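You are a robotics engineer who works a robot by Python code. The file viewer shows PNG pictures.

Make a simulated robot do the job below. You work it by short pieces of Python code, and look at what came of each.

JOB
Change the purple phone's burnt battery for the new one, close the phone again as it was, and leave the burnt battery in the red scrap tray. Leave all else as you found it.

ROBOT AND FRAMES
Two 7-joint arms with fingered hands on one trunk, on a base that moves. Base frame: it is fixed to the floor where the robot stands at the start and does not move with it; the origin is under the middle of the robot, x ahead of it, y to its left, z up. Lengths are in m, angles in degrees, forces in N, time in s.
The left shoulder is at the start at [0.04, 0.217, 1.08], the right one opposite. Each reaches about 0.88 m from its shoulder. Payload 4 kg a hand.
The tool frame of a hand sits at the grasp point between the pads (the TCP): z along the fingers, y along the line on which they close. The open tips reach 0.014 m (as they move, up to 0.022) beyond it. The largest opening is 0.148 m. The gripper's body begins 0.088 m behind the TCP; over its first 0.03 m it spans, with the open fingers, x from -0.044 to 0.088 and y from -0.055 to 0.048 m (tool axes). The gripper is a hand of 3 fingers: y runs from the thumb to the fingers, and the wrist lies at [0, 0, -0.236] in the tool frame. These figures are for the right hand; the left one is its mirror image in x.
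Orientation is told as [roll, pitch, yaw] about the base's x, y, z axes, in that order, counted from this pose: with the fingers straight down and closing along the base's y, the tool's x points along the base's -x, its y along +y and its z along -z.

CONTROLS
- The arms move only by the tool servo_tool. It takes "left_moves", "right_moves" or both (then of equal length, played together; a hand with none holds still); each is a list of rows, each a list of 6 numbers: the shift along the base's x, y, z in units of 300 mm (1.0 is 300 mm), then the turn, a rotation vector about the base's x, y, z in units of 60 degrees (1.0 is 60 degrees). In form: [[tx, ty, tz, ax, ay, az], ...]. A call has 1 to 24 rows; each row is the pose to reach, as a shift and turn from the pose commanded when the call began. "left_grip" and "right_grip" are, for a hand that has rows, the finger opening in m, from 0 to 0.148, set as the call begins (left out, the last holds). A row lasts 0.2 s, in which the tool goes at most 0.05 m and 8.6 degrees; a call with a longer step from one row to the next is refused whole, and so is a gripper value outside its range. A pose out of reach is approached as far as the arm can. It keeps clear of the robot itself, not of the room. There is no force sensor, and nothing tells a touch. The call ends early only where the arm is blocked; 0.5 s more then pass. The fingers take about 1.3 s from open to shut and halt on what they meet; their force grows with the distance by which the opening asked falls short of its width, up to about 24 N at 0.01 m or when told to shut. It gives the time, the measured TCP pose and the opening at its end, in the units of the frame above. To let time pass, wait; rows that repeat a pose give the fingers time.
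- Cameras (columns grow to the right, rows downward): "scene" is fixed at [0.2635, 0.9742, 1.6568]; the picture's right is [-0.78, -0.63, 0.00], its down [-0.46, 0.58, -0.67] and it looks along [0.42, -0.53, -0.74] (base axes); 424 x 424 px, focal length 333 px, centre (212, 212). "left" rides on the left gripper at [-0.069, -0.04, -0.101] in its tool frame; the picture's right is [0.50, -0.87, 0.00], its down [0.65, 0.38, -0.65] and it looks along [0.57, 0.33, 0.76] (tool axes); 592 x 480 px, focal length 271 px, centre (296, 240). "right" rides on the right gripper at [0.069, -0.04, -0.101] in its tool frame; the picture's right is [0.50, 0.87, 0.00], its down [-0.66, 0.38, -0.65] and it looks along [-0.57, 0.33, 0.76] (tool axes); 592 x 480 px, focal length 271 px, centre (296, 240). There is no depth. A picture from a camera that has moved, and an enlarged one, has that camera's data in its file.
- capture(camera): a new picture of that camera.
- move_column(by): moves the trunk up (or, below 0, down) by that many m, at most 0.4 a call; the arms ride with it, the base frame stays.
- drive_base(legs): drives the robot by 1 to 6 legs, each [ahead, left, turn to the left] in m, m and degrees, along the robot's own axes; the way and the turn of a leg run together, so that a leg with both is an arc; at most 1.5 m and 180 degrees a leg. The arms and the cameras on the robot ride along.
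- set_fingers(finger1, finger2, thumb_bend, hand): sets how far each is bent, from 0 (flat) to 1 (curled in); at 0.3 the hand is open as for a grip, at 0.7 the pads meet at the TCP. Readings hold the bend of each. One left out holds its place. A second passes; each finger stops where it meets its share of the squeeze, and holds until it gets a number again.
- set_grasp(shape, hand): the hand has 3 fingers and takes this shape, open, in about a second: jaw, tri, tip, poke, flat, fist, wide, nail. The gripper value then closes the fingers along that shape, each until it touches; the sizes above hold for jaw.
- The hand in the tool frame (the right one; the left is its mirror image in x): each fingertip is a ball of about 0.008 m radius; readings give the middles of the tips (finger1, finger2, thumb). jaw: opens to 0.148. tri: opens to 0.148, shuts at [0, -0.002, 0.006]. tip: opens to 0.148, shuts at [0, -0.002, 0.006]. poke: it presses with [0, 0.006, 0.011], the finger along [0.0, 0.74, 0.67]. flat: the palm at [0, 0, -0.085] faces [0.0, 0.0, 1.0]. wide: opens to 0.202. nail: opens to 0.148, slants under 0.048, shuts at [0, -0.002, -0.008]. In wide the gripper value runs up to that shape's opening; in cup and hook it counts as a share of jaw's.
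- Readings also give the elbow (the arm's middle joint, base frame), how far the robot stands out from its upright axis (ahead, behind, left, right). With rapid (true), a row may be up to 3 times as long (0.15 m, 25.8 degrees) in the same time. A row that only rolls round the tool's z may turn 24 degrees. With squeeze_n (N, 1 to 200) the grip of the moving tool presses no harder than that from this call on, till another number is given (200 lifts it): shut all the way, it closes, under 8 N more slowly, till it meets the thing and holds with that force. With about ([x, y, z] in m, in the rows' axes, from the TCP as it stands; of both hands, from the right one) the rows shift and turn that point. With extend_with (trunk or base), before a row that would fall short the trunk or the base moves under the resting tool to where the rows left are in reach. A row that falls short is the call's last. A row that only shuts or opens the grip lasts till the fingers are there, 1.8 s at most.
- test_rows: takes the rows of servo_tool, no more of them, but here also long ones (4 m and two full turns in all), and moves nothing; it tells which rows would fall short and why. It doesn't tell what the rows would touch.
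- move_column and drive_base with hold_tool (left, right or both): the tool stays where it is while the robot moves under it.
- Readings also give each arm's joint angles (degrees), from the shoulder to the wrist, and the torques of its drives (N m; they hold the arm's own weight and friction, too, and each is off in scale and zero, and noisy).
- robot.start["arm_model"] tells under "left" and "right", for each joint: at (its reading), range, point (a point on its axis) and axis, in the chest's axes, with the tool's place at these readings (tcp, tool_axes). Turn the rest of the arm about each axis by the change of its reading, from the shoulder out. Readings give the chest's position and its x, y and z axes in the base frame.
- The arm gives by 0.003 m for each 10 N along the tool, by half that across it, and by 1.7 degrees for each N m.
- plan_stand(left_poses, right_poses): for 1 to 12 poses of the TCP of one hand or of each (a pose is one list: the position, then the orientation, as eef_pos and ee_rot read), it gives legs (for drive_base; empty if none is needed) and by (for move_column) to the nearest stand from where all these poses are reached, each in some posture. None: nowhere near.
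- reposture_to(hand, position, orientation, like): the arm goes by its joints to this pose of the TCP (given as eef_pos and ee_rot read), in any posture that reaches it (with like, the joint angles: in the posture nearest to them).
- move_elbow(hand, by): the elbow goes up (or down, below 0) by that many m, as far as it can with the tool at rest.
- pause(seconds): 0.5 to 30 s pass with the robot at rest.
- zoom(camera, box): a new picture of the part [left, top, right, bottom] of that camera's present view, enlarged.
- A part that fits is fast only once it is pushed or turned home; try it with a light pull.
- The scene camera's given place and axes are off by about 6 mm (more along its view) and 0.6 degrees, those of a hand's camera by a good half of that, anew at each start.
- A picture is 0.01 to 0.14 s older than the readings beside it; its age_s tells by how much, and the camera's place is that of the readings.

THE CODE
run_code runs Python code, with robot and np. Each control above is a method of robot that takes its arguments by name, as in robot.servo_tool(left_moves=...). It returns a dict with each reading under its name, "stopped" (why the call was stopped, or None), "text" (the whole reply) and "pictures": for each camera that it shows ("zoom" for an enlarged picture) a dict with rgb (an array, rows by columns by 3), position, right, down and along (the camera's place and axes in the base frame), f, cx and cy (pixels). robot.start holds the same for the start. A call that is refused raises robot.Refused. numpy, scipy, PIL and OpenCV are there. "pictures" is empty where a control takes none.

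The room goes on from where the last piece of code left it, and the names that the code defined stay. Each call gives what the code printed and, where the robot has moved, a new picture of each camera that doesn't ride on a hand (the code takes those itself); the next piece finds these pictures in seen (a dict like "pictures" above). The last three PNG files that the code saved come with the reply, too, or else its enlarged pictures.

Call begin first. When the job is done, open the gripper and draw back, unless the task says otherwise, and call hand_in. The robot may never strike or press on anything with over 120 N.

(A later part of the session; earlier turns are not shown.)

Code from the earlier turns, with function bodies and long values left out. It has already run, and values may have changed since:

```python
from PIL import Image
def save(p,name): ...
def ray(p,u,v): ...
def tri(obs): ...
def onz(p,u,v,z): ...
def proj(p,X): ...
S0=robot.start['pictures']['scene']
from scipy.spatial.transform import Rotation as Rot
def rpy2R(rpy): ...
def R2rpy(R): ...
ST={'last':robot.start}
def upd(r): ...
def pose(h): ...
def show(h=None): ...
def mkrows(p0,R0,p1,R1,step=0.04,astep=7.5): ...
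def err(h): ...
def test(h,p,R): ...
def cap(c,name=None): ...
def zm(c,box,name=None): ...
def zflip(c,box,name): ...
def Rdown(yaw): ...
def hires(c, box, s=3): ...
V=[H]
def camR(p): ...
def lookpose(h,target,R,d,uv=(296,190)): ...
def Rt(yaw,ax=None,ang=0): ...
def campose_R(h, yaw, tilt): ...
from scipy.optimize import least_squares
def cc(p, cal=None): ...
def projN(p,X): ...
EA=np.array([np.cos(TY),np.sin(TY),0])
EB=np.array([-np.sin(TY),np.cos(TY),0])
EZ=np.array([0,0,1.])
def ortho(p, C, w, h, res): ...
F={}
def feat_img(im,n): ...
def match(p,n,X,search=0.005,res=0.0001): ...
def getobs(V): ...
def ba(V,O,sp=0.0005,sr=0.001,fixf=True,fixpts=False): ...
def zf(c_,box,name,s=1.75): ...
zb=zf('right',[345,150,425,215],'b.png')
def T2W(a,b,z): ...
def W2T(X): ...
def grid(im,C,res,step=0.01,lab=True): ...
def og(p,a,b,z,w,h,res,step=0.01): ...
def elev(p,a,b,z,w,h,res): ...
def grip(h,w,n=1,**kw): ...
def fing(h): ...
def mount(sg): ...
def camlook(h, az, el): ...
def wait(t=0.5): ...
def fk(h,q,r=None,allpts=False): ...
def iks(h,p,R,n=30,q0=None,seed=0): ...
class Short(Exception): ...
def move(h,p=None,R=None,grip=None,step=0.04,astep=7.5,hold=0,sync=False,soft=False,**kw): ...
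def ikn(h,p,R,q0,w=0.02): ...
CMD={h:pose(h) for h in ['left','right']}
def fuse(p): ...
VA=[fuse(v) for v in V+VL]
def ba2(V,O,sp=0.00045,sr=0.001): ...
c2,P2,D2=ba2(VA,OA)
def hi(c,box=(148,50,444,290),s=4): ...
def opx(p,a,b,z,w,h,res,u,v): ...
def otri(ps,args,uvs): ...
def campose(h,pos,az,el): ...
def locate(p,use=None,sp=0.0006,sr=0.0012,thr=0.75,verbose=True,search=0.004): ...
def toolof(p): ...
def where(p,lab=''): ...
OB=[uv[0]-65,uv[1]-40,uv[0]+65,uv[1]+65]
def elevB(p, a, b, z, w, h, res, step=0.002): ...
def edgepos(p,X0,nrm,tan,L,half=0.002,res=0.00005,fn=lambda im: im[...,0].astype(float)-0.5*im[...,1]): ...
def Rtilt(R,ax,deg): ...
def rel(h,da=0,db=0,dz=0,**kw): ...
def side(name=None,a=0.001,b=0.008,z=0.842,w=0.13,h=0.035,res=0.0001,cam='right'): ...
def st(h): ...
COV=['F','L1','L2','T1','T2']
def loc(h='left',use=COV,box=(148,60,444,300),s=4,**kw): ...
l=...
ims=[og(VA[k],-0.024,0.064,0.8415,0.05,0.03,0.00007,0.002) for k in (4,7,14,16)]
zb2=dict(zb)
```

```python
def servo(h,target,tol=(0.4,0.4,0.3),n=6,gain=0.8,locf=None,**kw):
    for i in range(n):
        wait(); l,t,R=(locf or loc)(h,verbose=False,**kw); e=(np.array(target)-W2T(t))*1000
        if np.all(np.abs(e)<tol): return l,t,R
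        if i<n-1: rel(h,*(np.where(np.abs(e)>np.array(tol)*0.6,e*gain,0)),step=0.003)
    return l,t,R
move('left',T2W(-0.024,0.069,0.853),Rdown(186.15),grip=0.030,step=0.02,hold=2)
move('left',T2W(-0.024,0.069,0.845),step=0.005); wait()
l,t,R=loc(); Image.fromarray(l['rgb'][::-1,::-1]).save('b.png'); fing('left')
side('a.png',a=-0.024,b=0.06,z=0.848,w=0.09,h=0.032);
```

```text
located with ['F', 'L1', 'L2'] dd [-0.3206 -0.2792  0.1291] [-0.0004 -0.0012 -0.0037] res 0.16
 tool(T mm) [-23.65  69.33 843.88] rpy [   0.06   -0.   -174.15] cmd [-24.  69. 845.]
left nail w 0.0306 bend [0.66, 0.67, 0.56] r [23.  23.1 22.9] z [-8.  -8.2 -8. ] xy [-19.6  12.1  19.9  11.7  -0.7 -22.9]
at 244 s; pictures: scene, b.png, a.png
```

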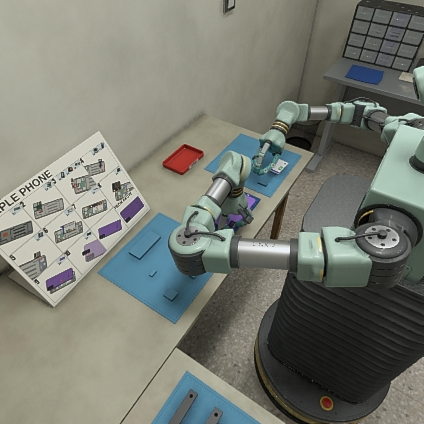

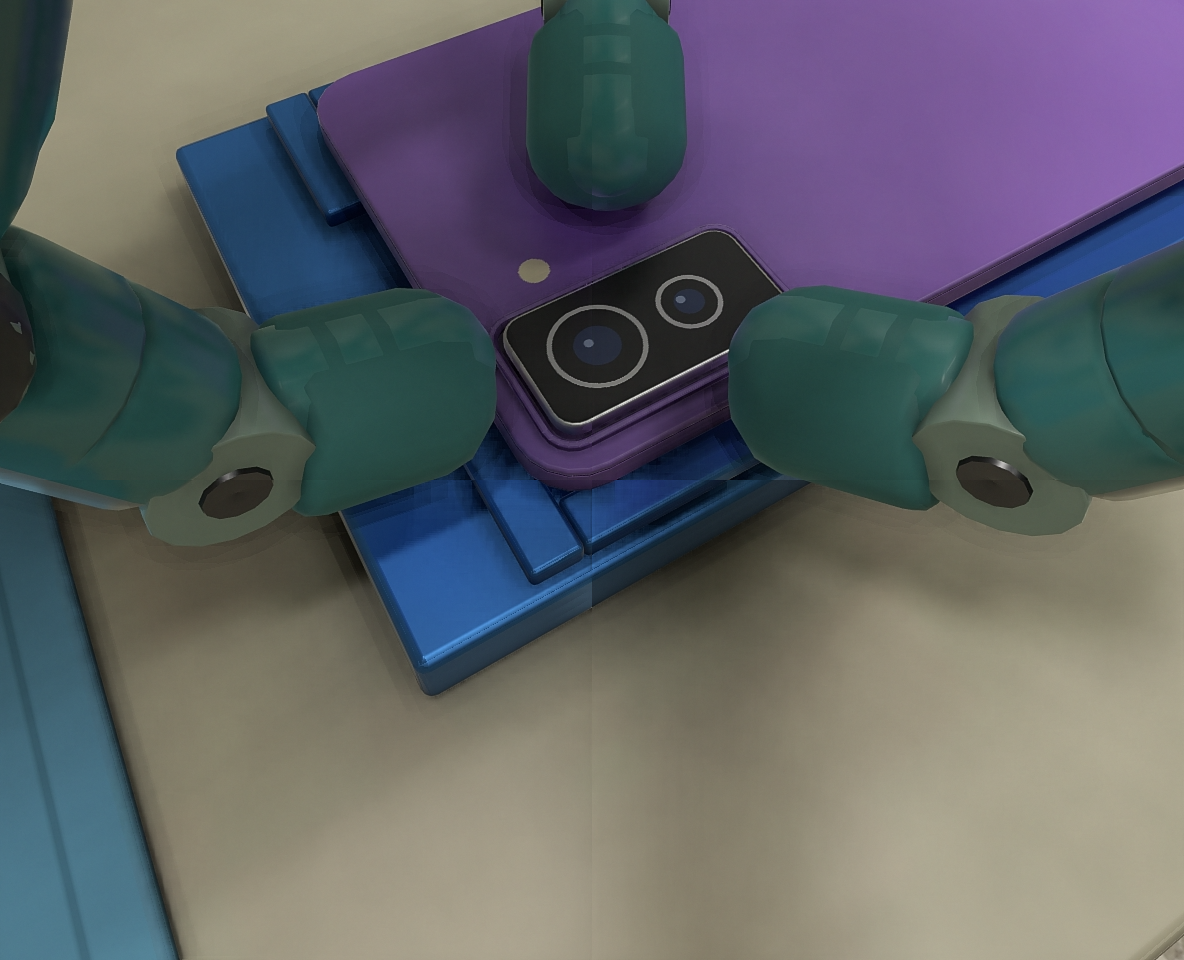

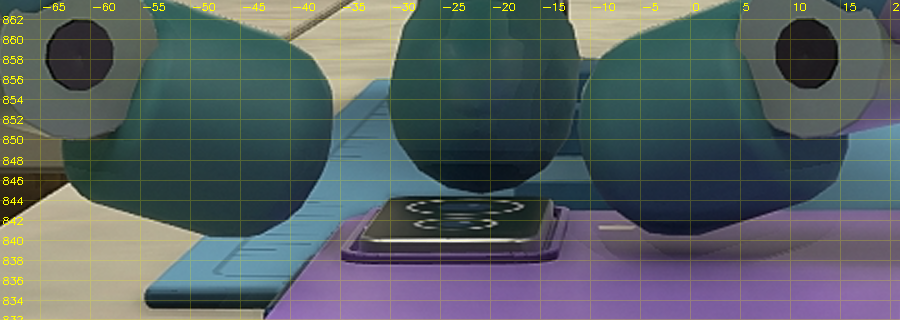

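```python
BX=(240,175,338.6,254.9)
l,t,R=servo('left',[-0.02425,0.0686,0.8397],box=BX,s=6)
grip('left',0.0,1,squeeze_n=5); wait(); fing('left'); st('left')
l,t,R=loc(box=BX,s=6); Image.fromarray(l['rgb'][::-1,::-1]).save('b.png')
side('a.png',a=-0.024,b=0.06,z=0.848,w=0.09,h=0.032);
```

```text
tool(T mm) [-23.65  69.32 843.9 ] rpy [   0.06   -0.   -174.15] cmd [-24.  69. 845.]
 tool(T mm) [-25.03  68.75 840.58] rpy [   0.06    0.01 -174.13] cmd [-24.48  68.42 841.64]
 tool(T mm) [-24.56  68.78 839.38] rpy [  -0.     -0.04 -174.15] cmd [-23.86  68.42 840.93]
 tool(T mm) [-24.04  68.84 839.17] rpy [  -0.     -0.03 -174.14] cmd [-23.61  68.42 841.19]
 tool(T mm) [-23.49  68.87 840.04] rpy [   0.01   -0.04 -174.13] cmd [-23.61  68.42 841.61]
 tool(T mm) [-23.87  68.38 839.84] rpy [   0.01   -0.04 -174.13] cmd [-24.21  68.2  841.34]
left nail w 0.0183 bend [0.7, 0.7, 0.58] r [17.7 17.1 17.2] z [-7.8 -7.5 -9.2] xy [-15.5   8.5  14.7   8.8   0.7 -17.2]
left tcp [-23.3  69.1 840.1] cmd [-24.2  68.2 841.3] rot [0.1, -0.1, -174.2] bend [0.7, 0.7, 0.58] tips [[-38.8, 60.7, 847.9], [-8.6, 60.3, 847.6], [-22.5, 86.3, 849.3]] tq [15.64, 0.5, 6.07, 1.33, 0.16, 0.0, -0.2]
located with ['F', 'L1'] dd [ 0.1355 -0.798  -0.5358] [-0.002  -0.0008 -0.0076] res 0.41
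 tool(T mm) [-23.86  68.07 839.87] rpy [   0.1    -0.03 -174.13] cmd [-24.21  68.2  841.34]
at 251 s; pictures: scene, b.png, a.png
```

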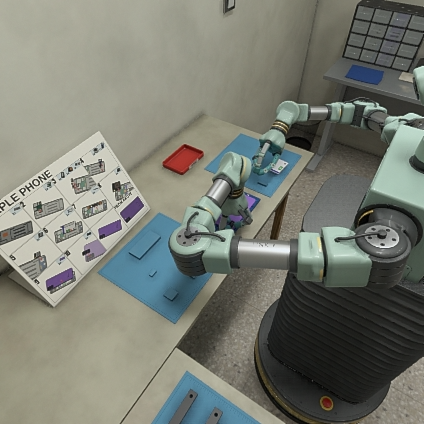

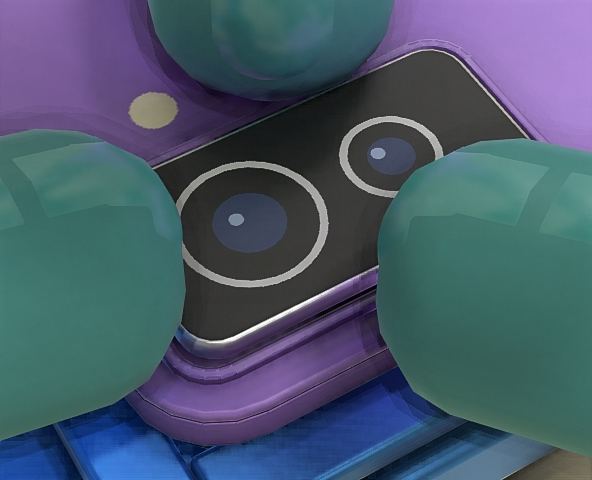

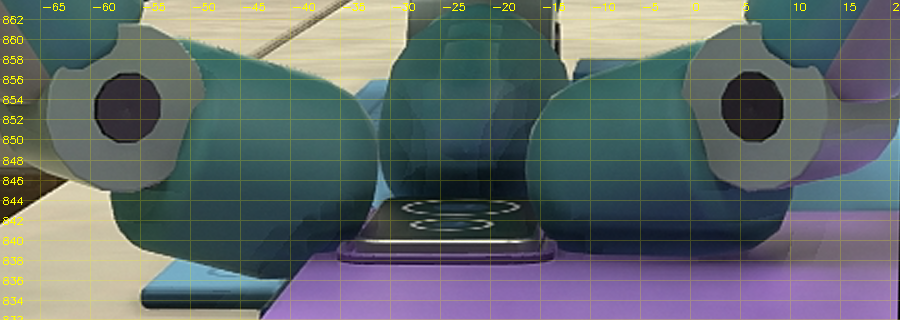

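```python
rel('left',0,0,6,step=0.008); fing('left'); st('left')
l=hi('left',(198,135,395,295),3); Image.fromarray(l['rgb'][::-1,::-1]).save('b.png')
side('a.png',a=-0.024,b=0.06,z=0.848,w=0.09,h=0.032);
zo=zf('right',OB,'c.png')
```

```text
left nail w 0.018 bend [0.7, 0.7, 0.58] r [17.7 16.5 17.2] z [-7.8 -6.8 -9.2] xy [-15.5   8.5  14.7   7.5   0.7 -17.2]
left tcp [-22.9  69.9 846.7] cmd [-24.2  68.2 847.3] rot [0.0, -0.1, -174.1] bend [0.7, 0.7, 0.58] tips [[-38.4, 61.4, 854.5], [-8.2, 62.4, 853.5], [-22.2, 87.1, 855.9]] tq [16.61, -0.64, 6.72, 1.68, 0.13, -0.06, -0.15]
at 252 s; pictures: scene, b.png, a.png, c.png
```

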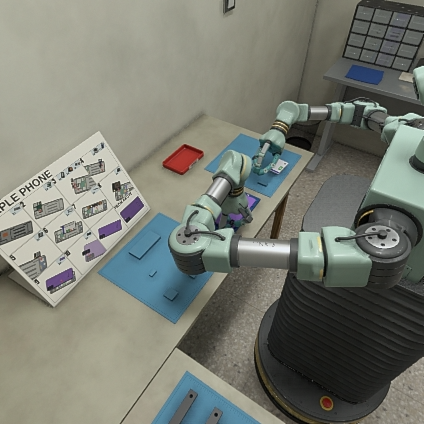

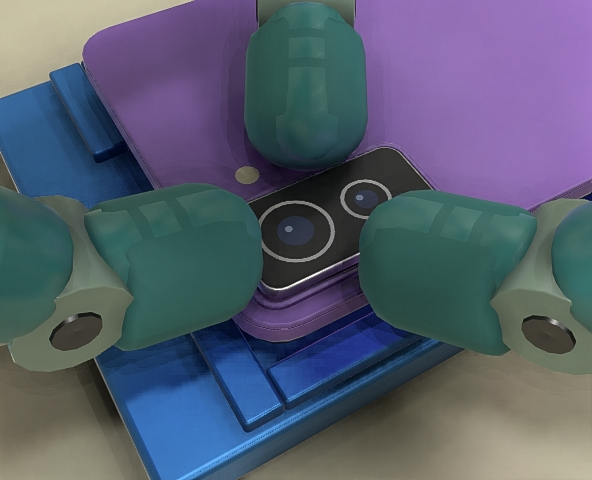

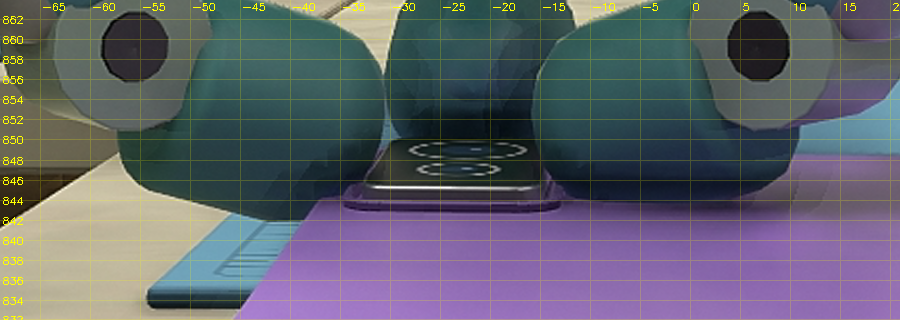

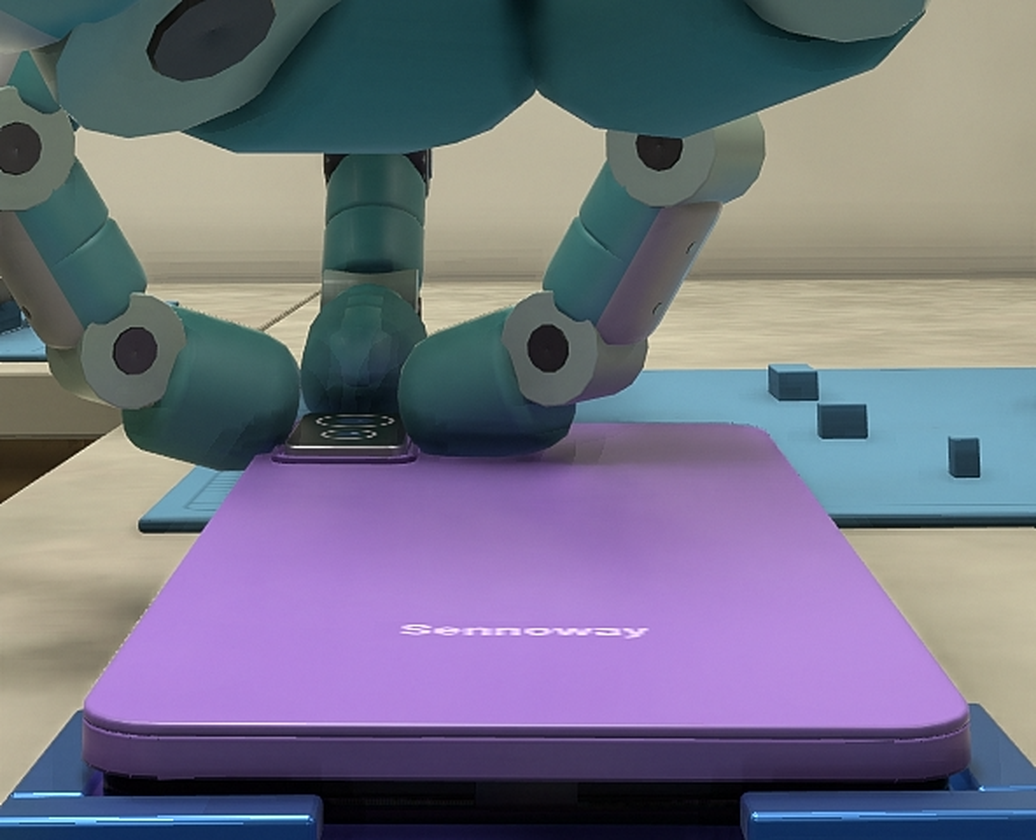

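```python
c0=cap('left'); uv=projN(c0,T2W(-0.037,0.0,0.838)); print(uv)
zf('left',[uv[0]-50,uv[1]-40,uv[0]+50,uv[1]+41],'a.png')
uv=projN(S0,T2W(0,0.07,0.835)); print(uv)
z=zm('scene',[uv[0]-35,uv[1]-35,uv[0]+35,uv[1]+35]); Image.fromarray(z['rgb']).resize((848,848),Image.LANCZOS).save('b.png')
```

```text
[174.6794 243.9753]
[221.6677 221.652 ]
at 252 s; pictures: a.png, b.png
```

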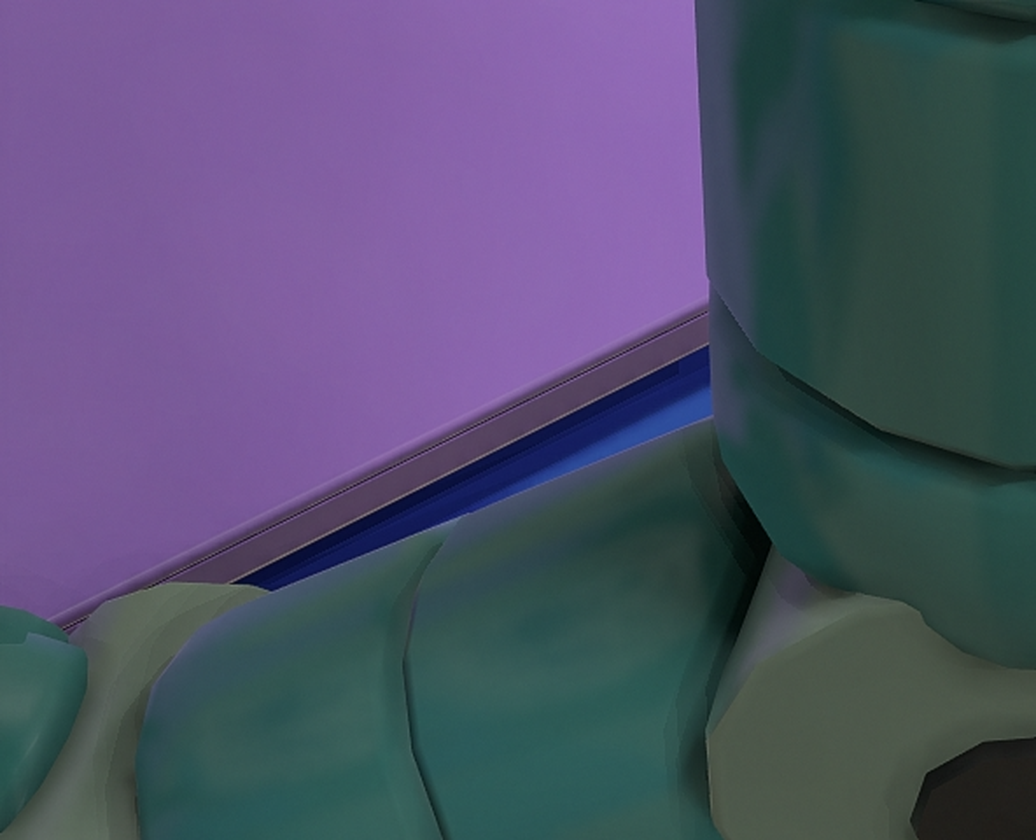

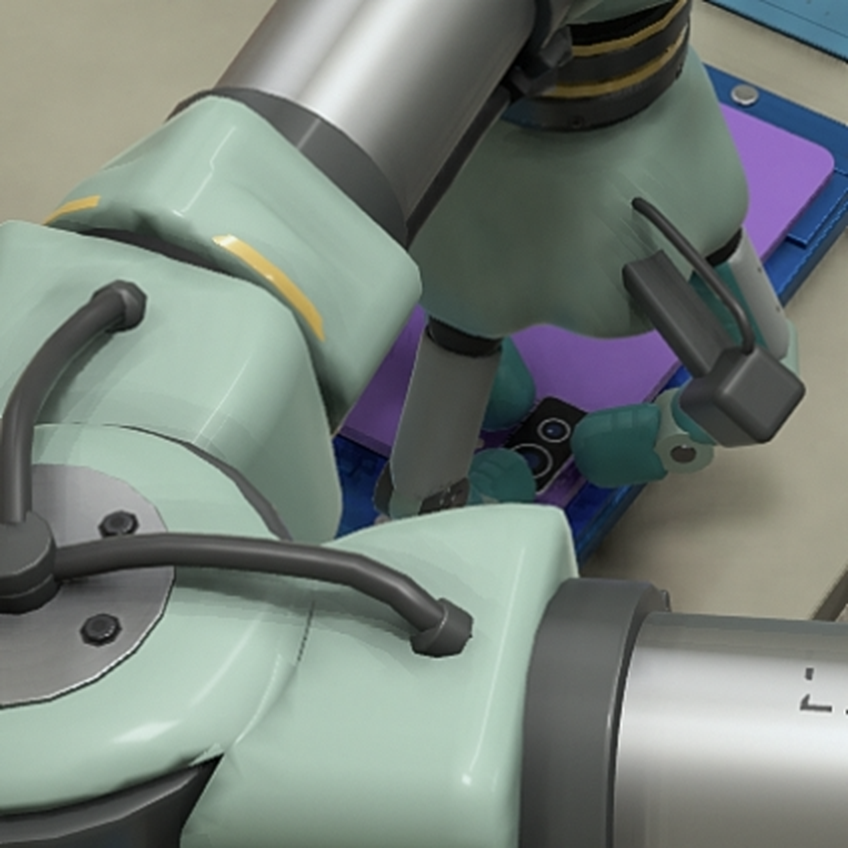

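```python
pO2,RO2=campose('right',T2W(-0.15,-0.19,0.875),56,-11); print(W2T(pO2))
q,e=ikn('right',pO2,RO2,np.array(ST['last']['right_joint angles'])); print(q,e,[W2T(x) for x in fk('right',q,allpts=True)[2][[3,5]]])
move('right',pO2,RO2); wait(); show('right')
c0=cap('right'); Image.fromarray(c0['rgb'][::-1,::-1]).save('b.png'); uv=projN(c0,T2W(-0.037,0.02,0.836)); print(uv)
zf('right',[uv[0]-70,uv[1]-60,uv[0]+70,uv[1]+53],'a.png');
```

```text
[-0.0682 -0.0926  0.894 ]
[  15.4934   41.3656  -29.5559  144.     -157.3665   73.8619  111.2688] 21.41216142387118 [array([-0.3073, -0.4648,  0.8652]), array([-0.1776, -0.2573,  1.    ])]
NOTE {'right hand out of reach, approached as far as the arm can': 'row 6 (row 6: joint 4 at its end (1 is at the shoulder); short by 0.015 m and 6.0 degrees)'}
STOPPED None
Traceback (most recent call last):
  File "code61", line 4, in <module>
    move('right',pO2,RO2); wait(); show('right')
    ~~~~^^^^^^^^^^^^^^^^^
  File "code29", line 23, in move
    raise Short()
Short
at 253 s; pictures: scene
```

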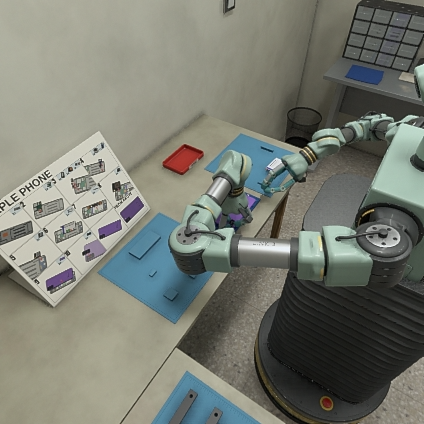

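```python
wait(); show('right'); CMD['right']=pose('right')
c0=cap('right'); Image.fromarray(c0['rgb'][::-1,::-1]).save('b.png'); uv=projN(c0,T2W(-0.037,0.02,0.836)); print(uv)
zf('right',[uv[0]-70,uv[1]-60,uv[0]+70,uv[1]+53],'a.png');
```

```text
right [0.6431, 0.2235, 0.8949] [41.4, -48.3, 12.6] w 0.0001 q [33.7, 57.8, -53.5, 144.0, -153.9, 53.8, 131.0] stop None t 253.9
[354.8682 139.5648]
at 254 s; pictures: scene, b.png, a.png
```

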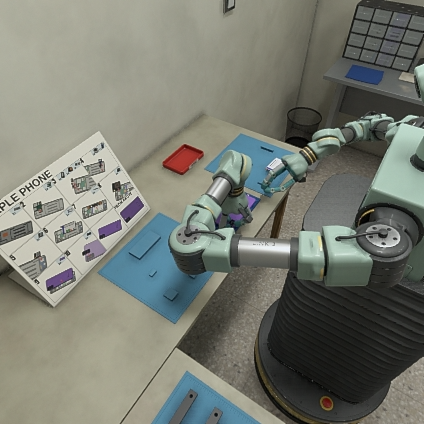

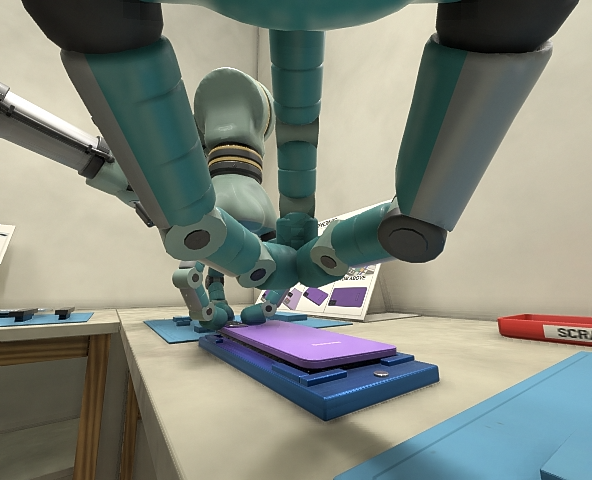

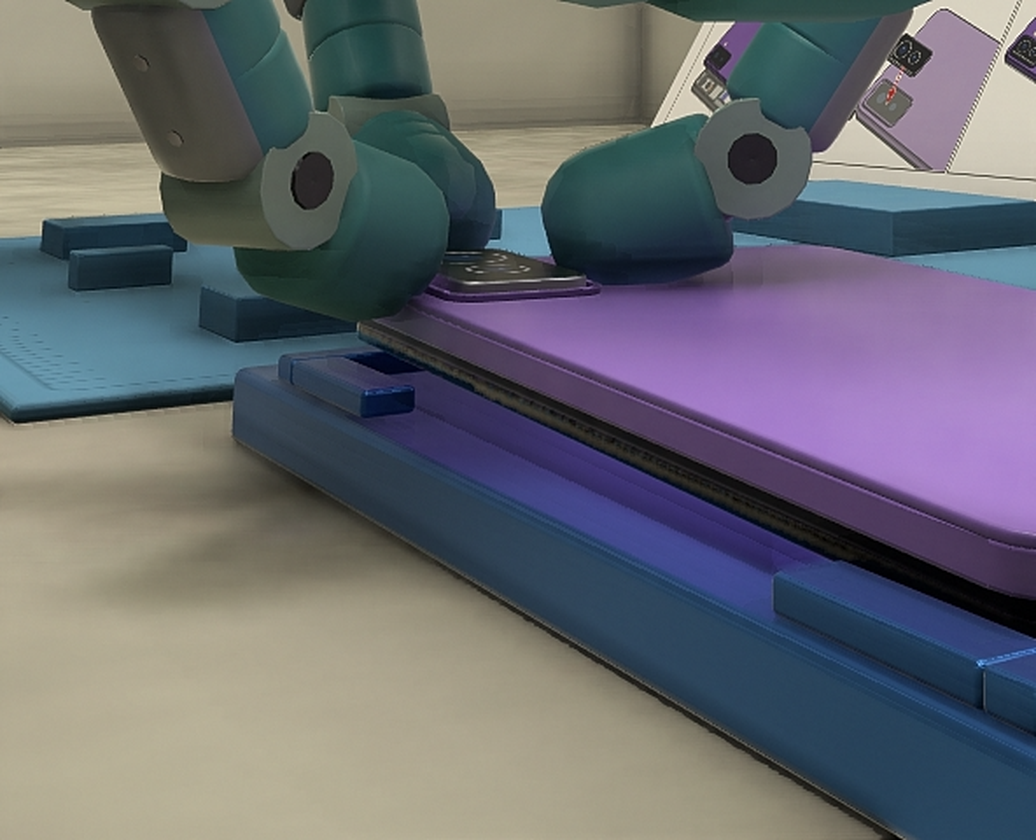

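```python
rel('left',-0.3,-0.3,-6,step=0.002); wait(); grip('left',0.032,1); rel('left',0,0,25,step=0.01)
upd(robot.set_grasp(shape='jaw',hand='left'))
move('left',T2W(0.0012,0.034,0.872),Rdown(186.1),grip=0.10,hold=3)
move('left',T2W(0.0012,0.034,0.857),step=0.005); wait()
l,t,R=loc(box=(148,120,444,360)); 
c0=cap('right'); uv=projN(c0,T2W(-0.02,-0.01,0.842)); OB2=[uv[0]-85,uv[1]-65,uv[0]+85,uv[1]+73]
zf('right',OB2,'a.png');
```

```text
located with ['F', 'L2', 'T1', 'T2'] dd [0.4268 0.9438 0.036 ] [-0.0005 -0.0026  0.0127] res 0.08
 tool(T mm) [  2.49  34.48 856.31] rpy [   0.07   -0.07 -174.12] cmd [  1.2  34.  857. ]
at 262 s; pictures: scene, a.png
```

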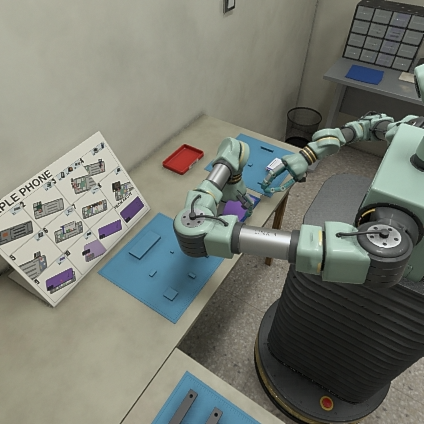

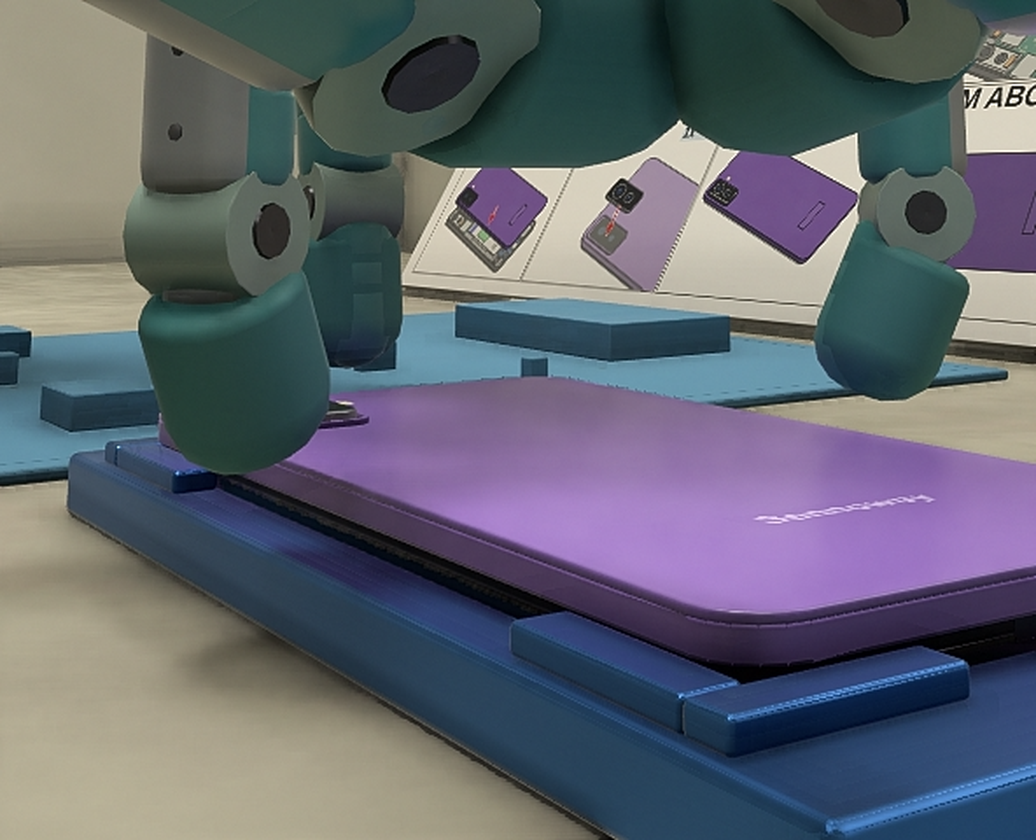

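```python
BX2=(148,120,444,360)
l,t,R=servo('left',[0.00145,0.034,0.8513],tol=(0.5,0.6,0.4),box=BX2)
grip('left',0.0,1,squeeze_n=16); wait(); fing('left'); st('left')
l,t,R=loc(box=BX2); Image.fromarray(l['rgb'][::-1,::-1]).save('b.png')
zf('right',OB2,'a.png');
```

```text
tool(T mm) [  2.51  34.53 856.37] rpy [   0.07   -0.07 -174.12] cmd [  1.2  34.  857. ]
 tool(T mm) [  0.45  33.94 852.88] rpy [   0.03   -0.   -174.11] cmd [  0.35  33.58 852.94]
 tool(T mm) [  1.61  33.1  850.49] rpy [   0.06    0.   -174.13] cmd [  1.15  33.58 851.67]
 tool(T mm) [  1.56  33.91 851.26] rpy [   0.08   -0.04 -174.13] cmd [  1.15  34.3  852.32]
left jaw w 0.0782 bend [0.49, 0.49, 0.48] r [45.  45.8 47.2] z [6.  6.  5.5] xy [-39.1  22.2  40.4  21.5  -0.5 -47.2]
left tcp [  0.6  33.3 851.2] cmd [  1.1  34.3 852.3] rot [0.1, -0.1, -174.2] bend [0.49, 0.49, 0.48] tips [[-38.6, 11.2, 845.3], [40.9, 11.7, 845.2], [0.2, 80.5, 845.6]] tq [16.33, 0.52, 5.27, 0.74, 0.02, 0.34, -0.18]
located with ['F', 'L2', 'T1', 'T2'] dd [ 1.0335 -0.4728  0.1456] [-0.0009 -0.0031  0.0111] res 0.13
 tool(T mm) [  1.46  32.56 851.78] rpy [   0.11   -0.06 -174.13] cmd [  1.15  34.3  852.32]
at 268 s; pictures: scene, b.png, a.png
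```

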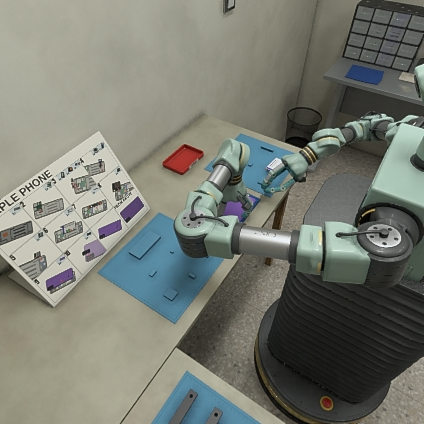

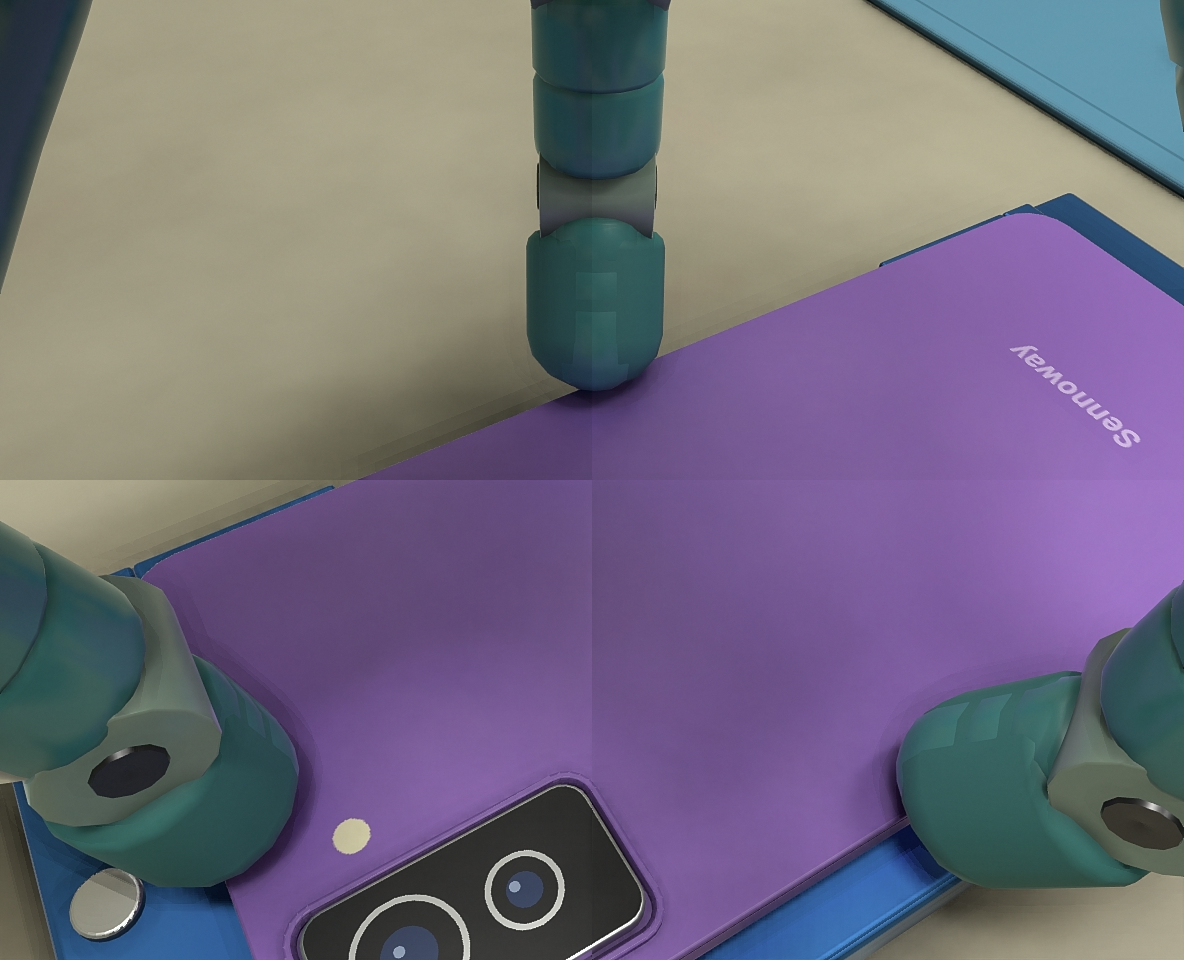

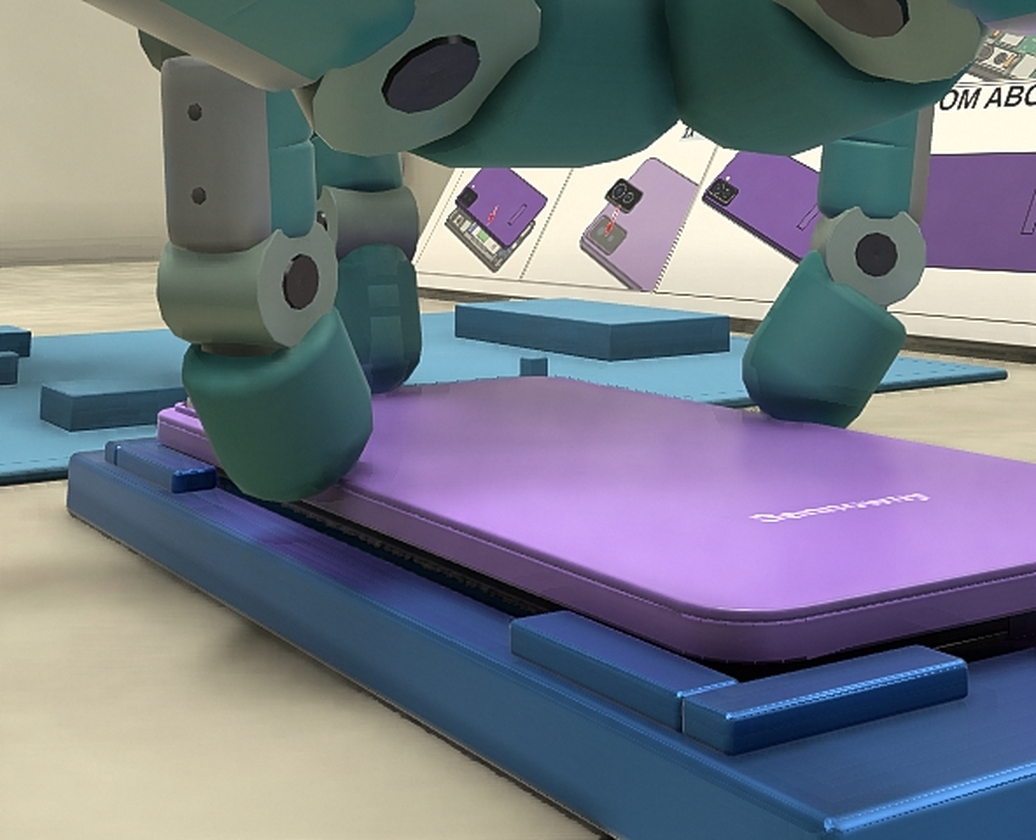

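```python
rel('left',0,0,9,step=0.01); fing('left'); st('left')
l,t,R=loc(box=BX2); Image.fromarray(l['rgb'][::-1,::-1]).save('b.png')
zf('right',OB2,'a.png');
```

```text
left jaw w 0.0772 bend [0.5, 0.5, 0.48] r [45.6 45.8 47.2] z [6.2 6.4 5.5] xy [-40.5  20.9  40.7  21.   -0.5 -47.2]
left tcp [  0.4  35.  859.1] cmd [  1.1  34.3 861.3] rot [-0.1, -0.1, -174.1] bend [0.5, 0.5, 0.48] tips [[-40.2, 14.1, 852.9], [41.0, 13.9, 852.6], [-0.1, 82.2, 853.7]] tq [17.85, -0.88, 6.94, 1.19, 0.25, -0.05, -0.2]
located with ['F', 'L2'] dd [ 0.6947 -1.3789 -7.0992] [-0.0057  0.0045  0.008 ] res 0.47
 tool(T mm) [  1.56  33.27 851.77] rpy [  -0.05   -0.03 -174.03] cmd [  1.15  34.3  861.32]
at 269 s; pictures: scene, b.png, a.png
```

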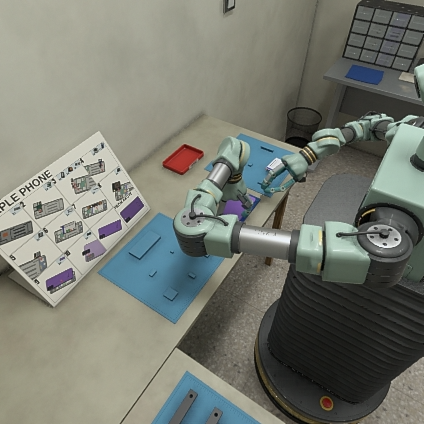

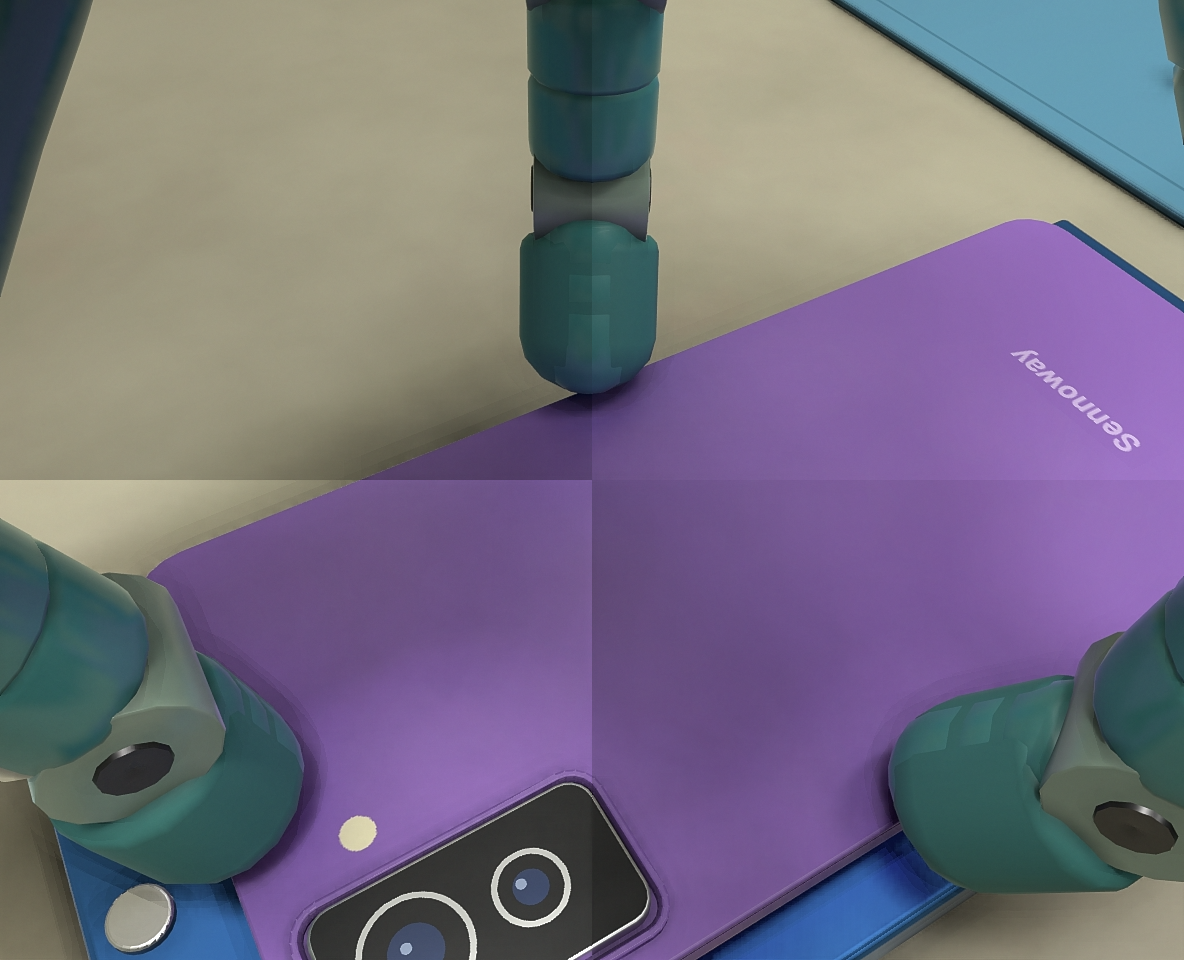

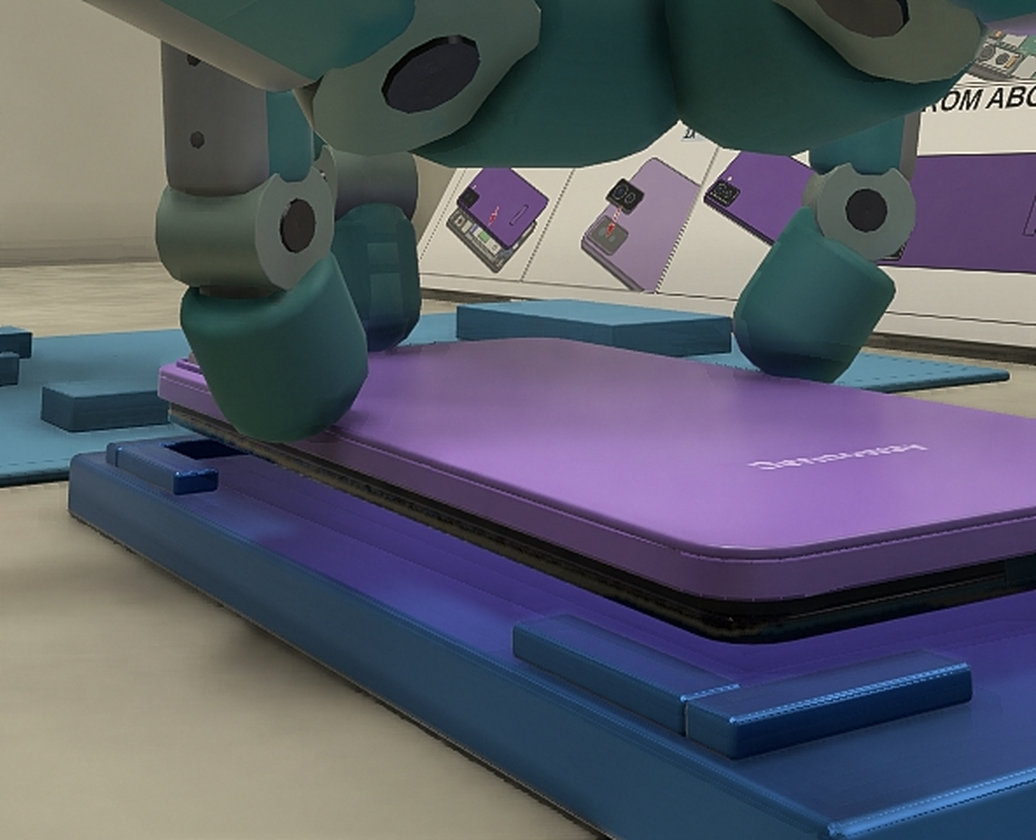

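```python
rel('left',0,-0.3,-8.5,step=0.002); wait(); st('left'); zf('right',OB2,'a.png');
rel('left',2.5,0,0,step=0.001,squeeze_n=24); wait(); st('left')
rel('left',0,0,4,step=0.002); wait(); st('left'); zf('right',OB2,'b.png');
```

```text
left tcp [  2.4  34.4 854.4] cmd [  1.1  34.  852.8] rot [-0.3, 0.0, -174.1] bend [0.5, 0.5, 0.48] tips [[-38.1, 13.6, 848.1], [43.1, 13.4, 847.9], [2.0, 81.7, 849.1]] tq [14.09, -0.95, 4.97, 1.15, 0.16, -0.39, -0.14]
left tcp [  2.7  34.3 854.4] cmd [  3.6  34.  852.8] rot [-0.2, 0.0, -174.0] bend [0.5, 0.5, 0.48] tips [[-37.8, 14.5, 847.9], [42.7, 13.7, 848.2], [2.8, 82.2, 849.2]] tq [14.52, 0.41, 4.75, 0.32, -0.51, -0.69, -0.25]
left tcp [  2.4  33.2 854. ] cmd [  3.6  34.  856.8] rot [-0.2, -0.1, -174.0] bend [0.5, 0.5, 0.48] tips [[-38.1, 13.5, 847.6], [42.4, 12.7, 847.8], [2.5, 81.2, 848.8]] tq [17.08, 0.51, 6.48, 0.4, -0.57, -0.53, -0.26]
at 273 s; pictures: scene, a.png, b.png
```

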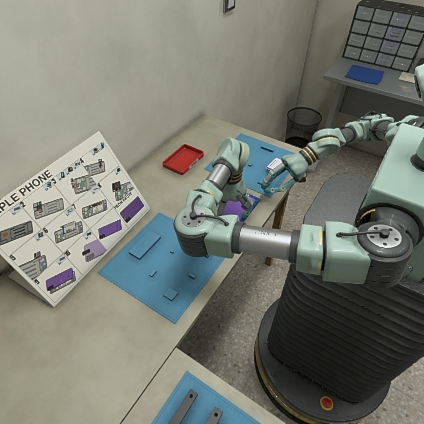

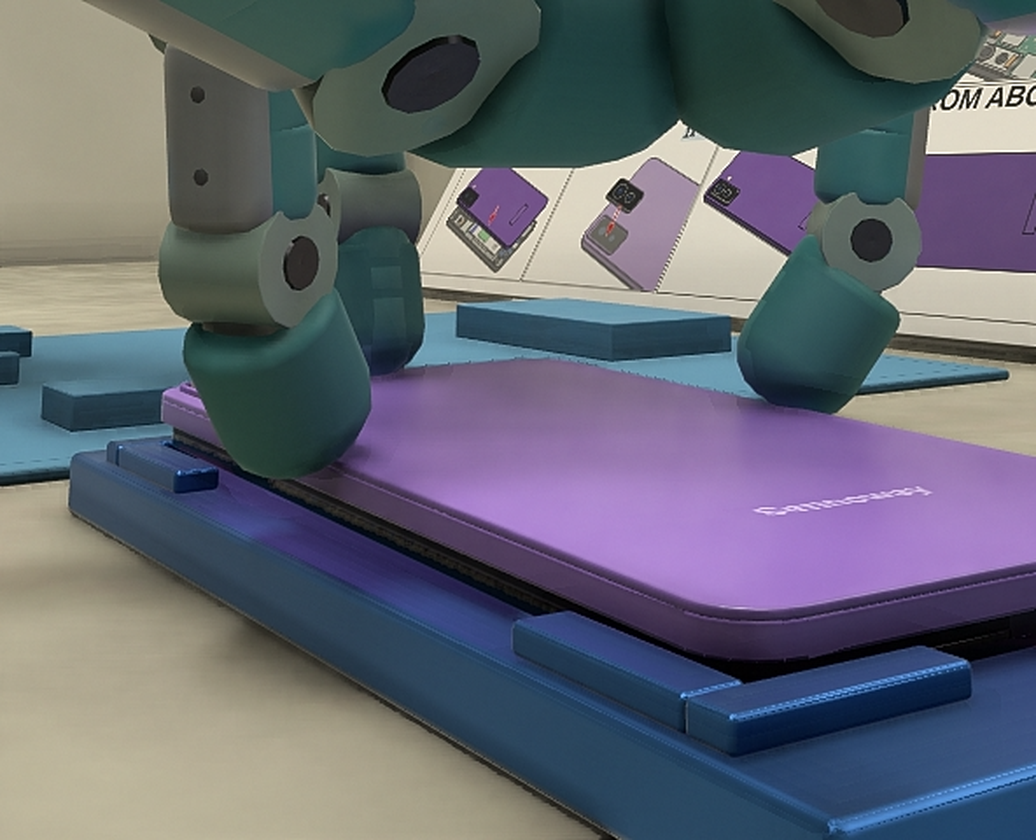

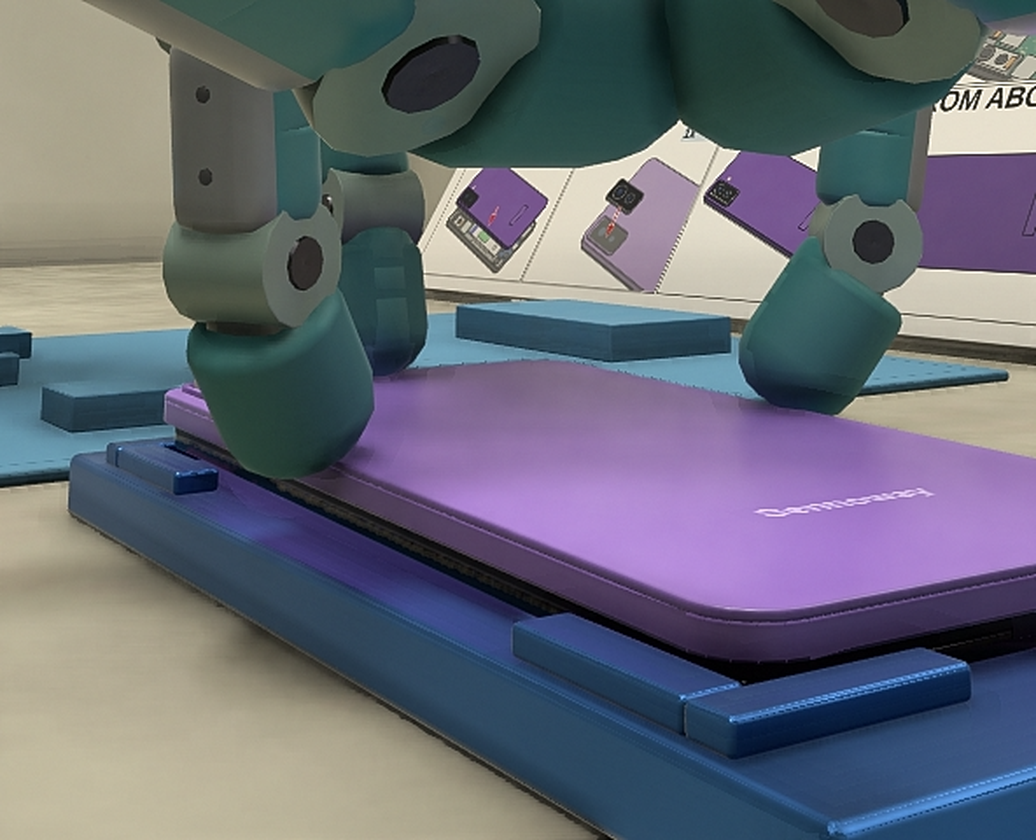

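```python
rel('left',-2.5,0,2,step=0.002); wait(); st('left')
def objpose(p,use,x0=np.zeros(6),search=0.004,prior=(0.01,0.05),C=None,thr=0.75):
    # rigid displacement of the landmark set (about C) seen by camera p (as located)
    C=np.mean([F[n] for n in use],0) if C is None else C
    def tf(x,X): return C+Rot.from_rotvec(x[3:]).apply(X-C)+x[:3]
    obs=[]
    for n in use:
        X=tf(x0,F[n]); uv0=projN(p,X); H_,W_=p['rgb'].shape[:2]
        if not(20<uv0[0]<W_-20 and 20<uv0[1]<H_-20): continue
        uv,s=match(p,n,X,search=search)
        if s>thr: obs.append((n,uv))
    def res(x): return np.concatenate([(projN(p,tf(x,F[n]))-uv)/(0.4*p['f']/1085) for n,uv in obs]+[(x[:3]-x0[:3])/prior[0],(x[3:]-x0[3:])/prior[1]])
    s=least_squares(res,x0,x_scale=1e-3,loss='soft_l1'); x=s.x
    T=np.array([EA,EB,EZ]); print('obj',[n for n,_ in obs],'shift',np.round(T@x[:3]*1000,2),'rot',np.round(T@np.degrees(x[3:]),2),'res',np.round(np.abs(s.fun[:-6]).max(),2))
    return x
PCV=T2W(0.00145,0.0014,0.8393)
l=hi('left',(148,90,444,330),4); locate(l,use=['SL','SR']); where(l)
x=objpose(l,COV,np.array([0,0,0.005,0,0,0]),C=PCV); x=objpose(l,COV,x,C=PCV)
Image.fromarray(l['rgb'][::-1,::-1]).save('b.png')
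```

```text
left tcp [  1.7  34.  856.1] cmd [  1.1  34.  858.8] rot [-0.2, 0.0, -174.1] bend [0.5, 0.5, 0.48] tips [[-38.7, 13.4, 849.8], [41.6, 13.4, 849.9], [1.8, 81.9, 850.9]] tq [17.2, -0.75, 6.93, 1.3, 0.17, -0.15, -0.19]
located with ['SL'] dd [-0.4077  0.9021 -0.0472] [0.0148 0.0108 0.0097] res 0.08
 tool(T mm) [  1.55  34.85 856.49] rpy [  -0.09    0.06 -174.04] cmd [  1.15  34.   858.82]
obj ['F', 'L1', 'L2'] shift [-0.16  1.87  3.85] rot [ 0.88 -0.1  -0.16] res 0.05
obj ['F', 'L1', 'L2', 'T1', 'T2'] shift [-0.13  1.88  3.7 ] rot [ 0.99 -0.15 -0.15] res 0.09
at 274 s; pictures: scene, b.png
```

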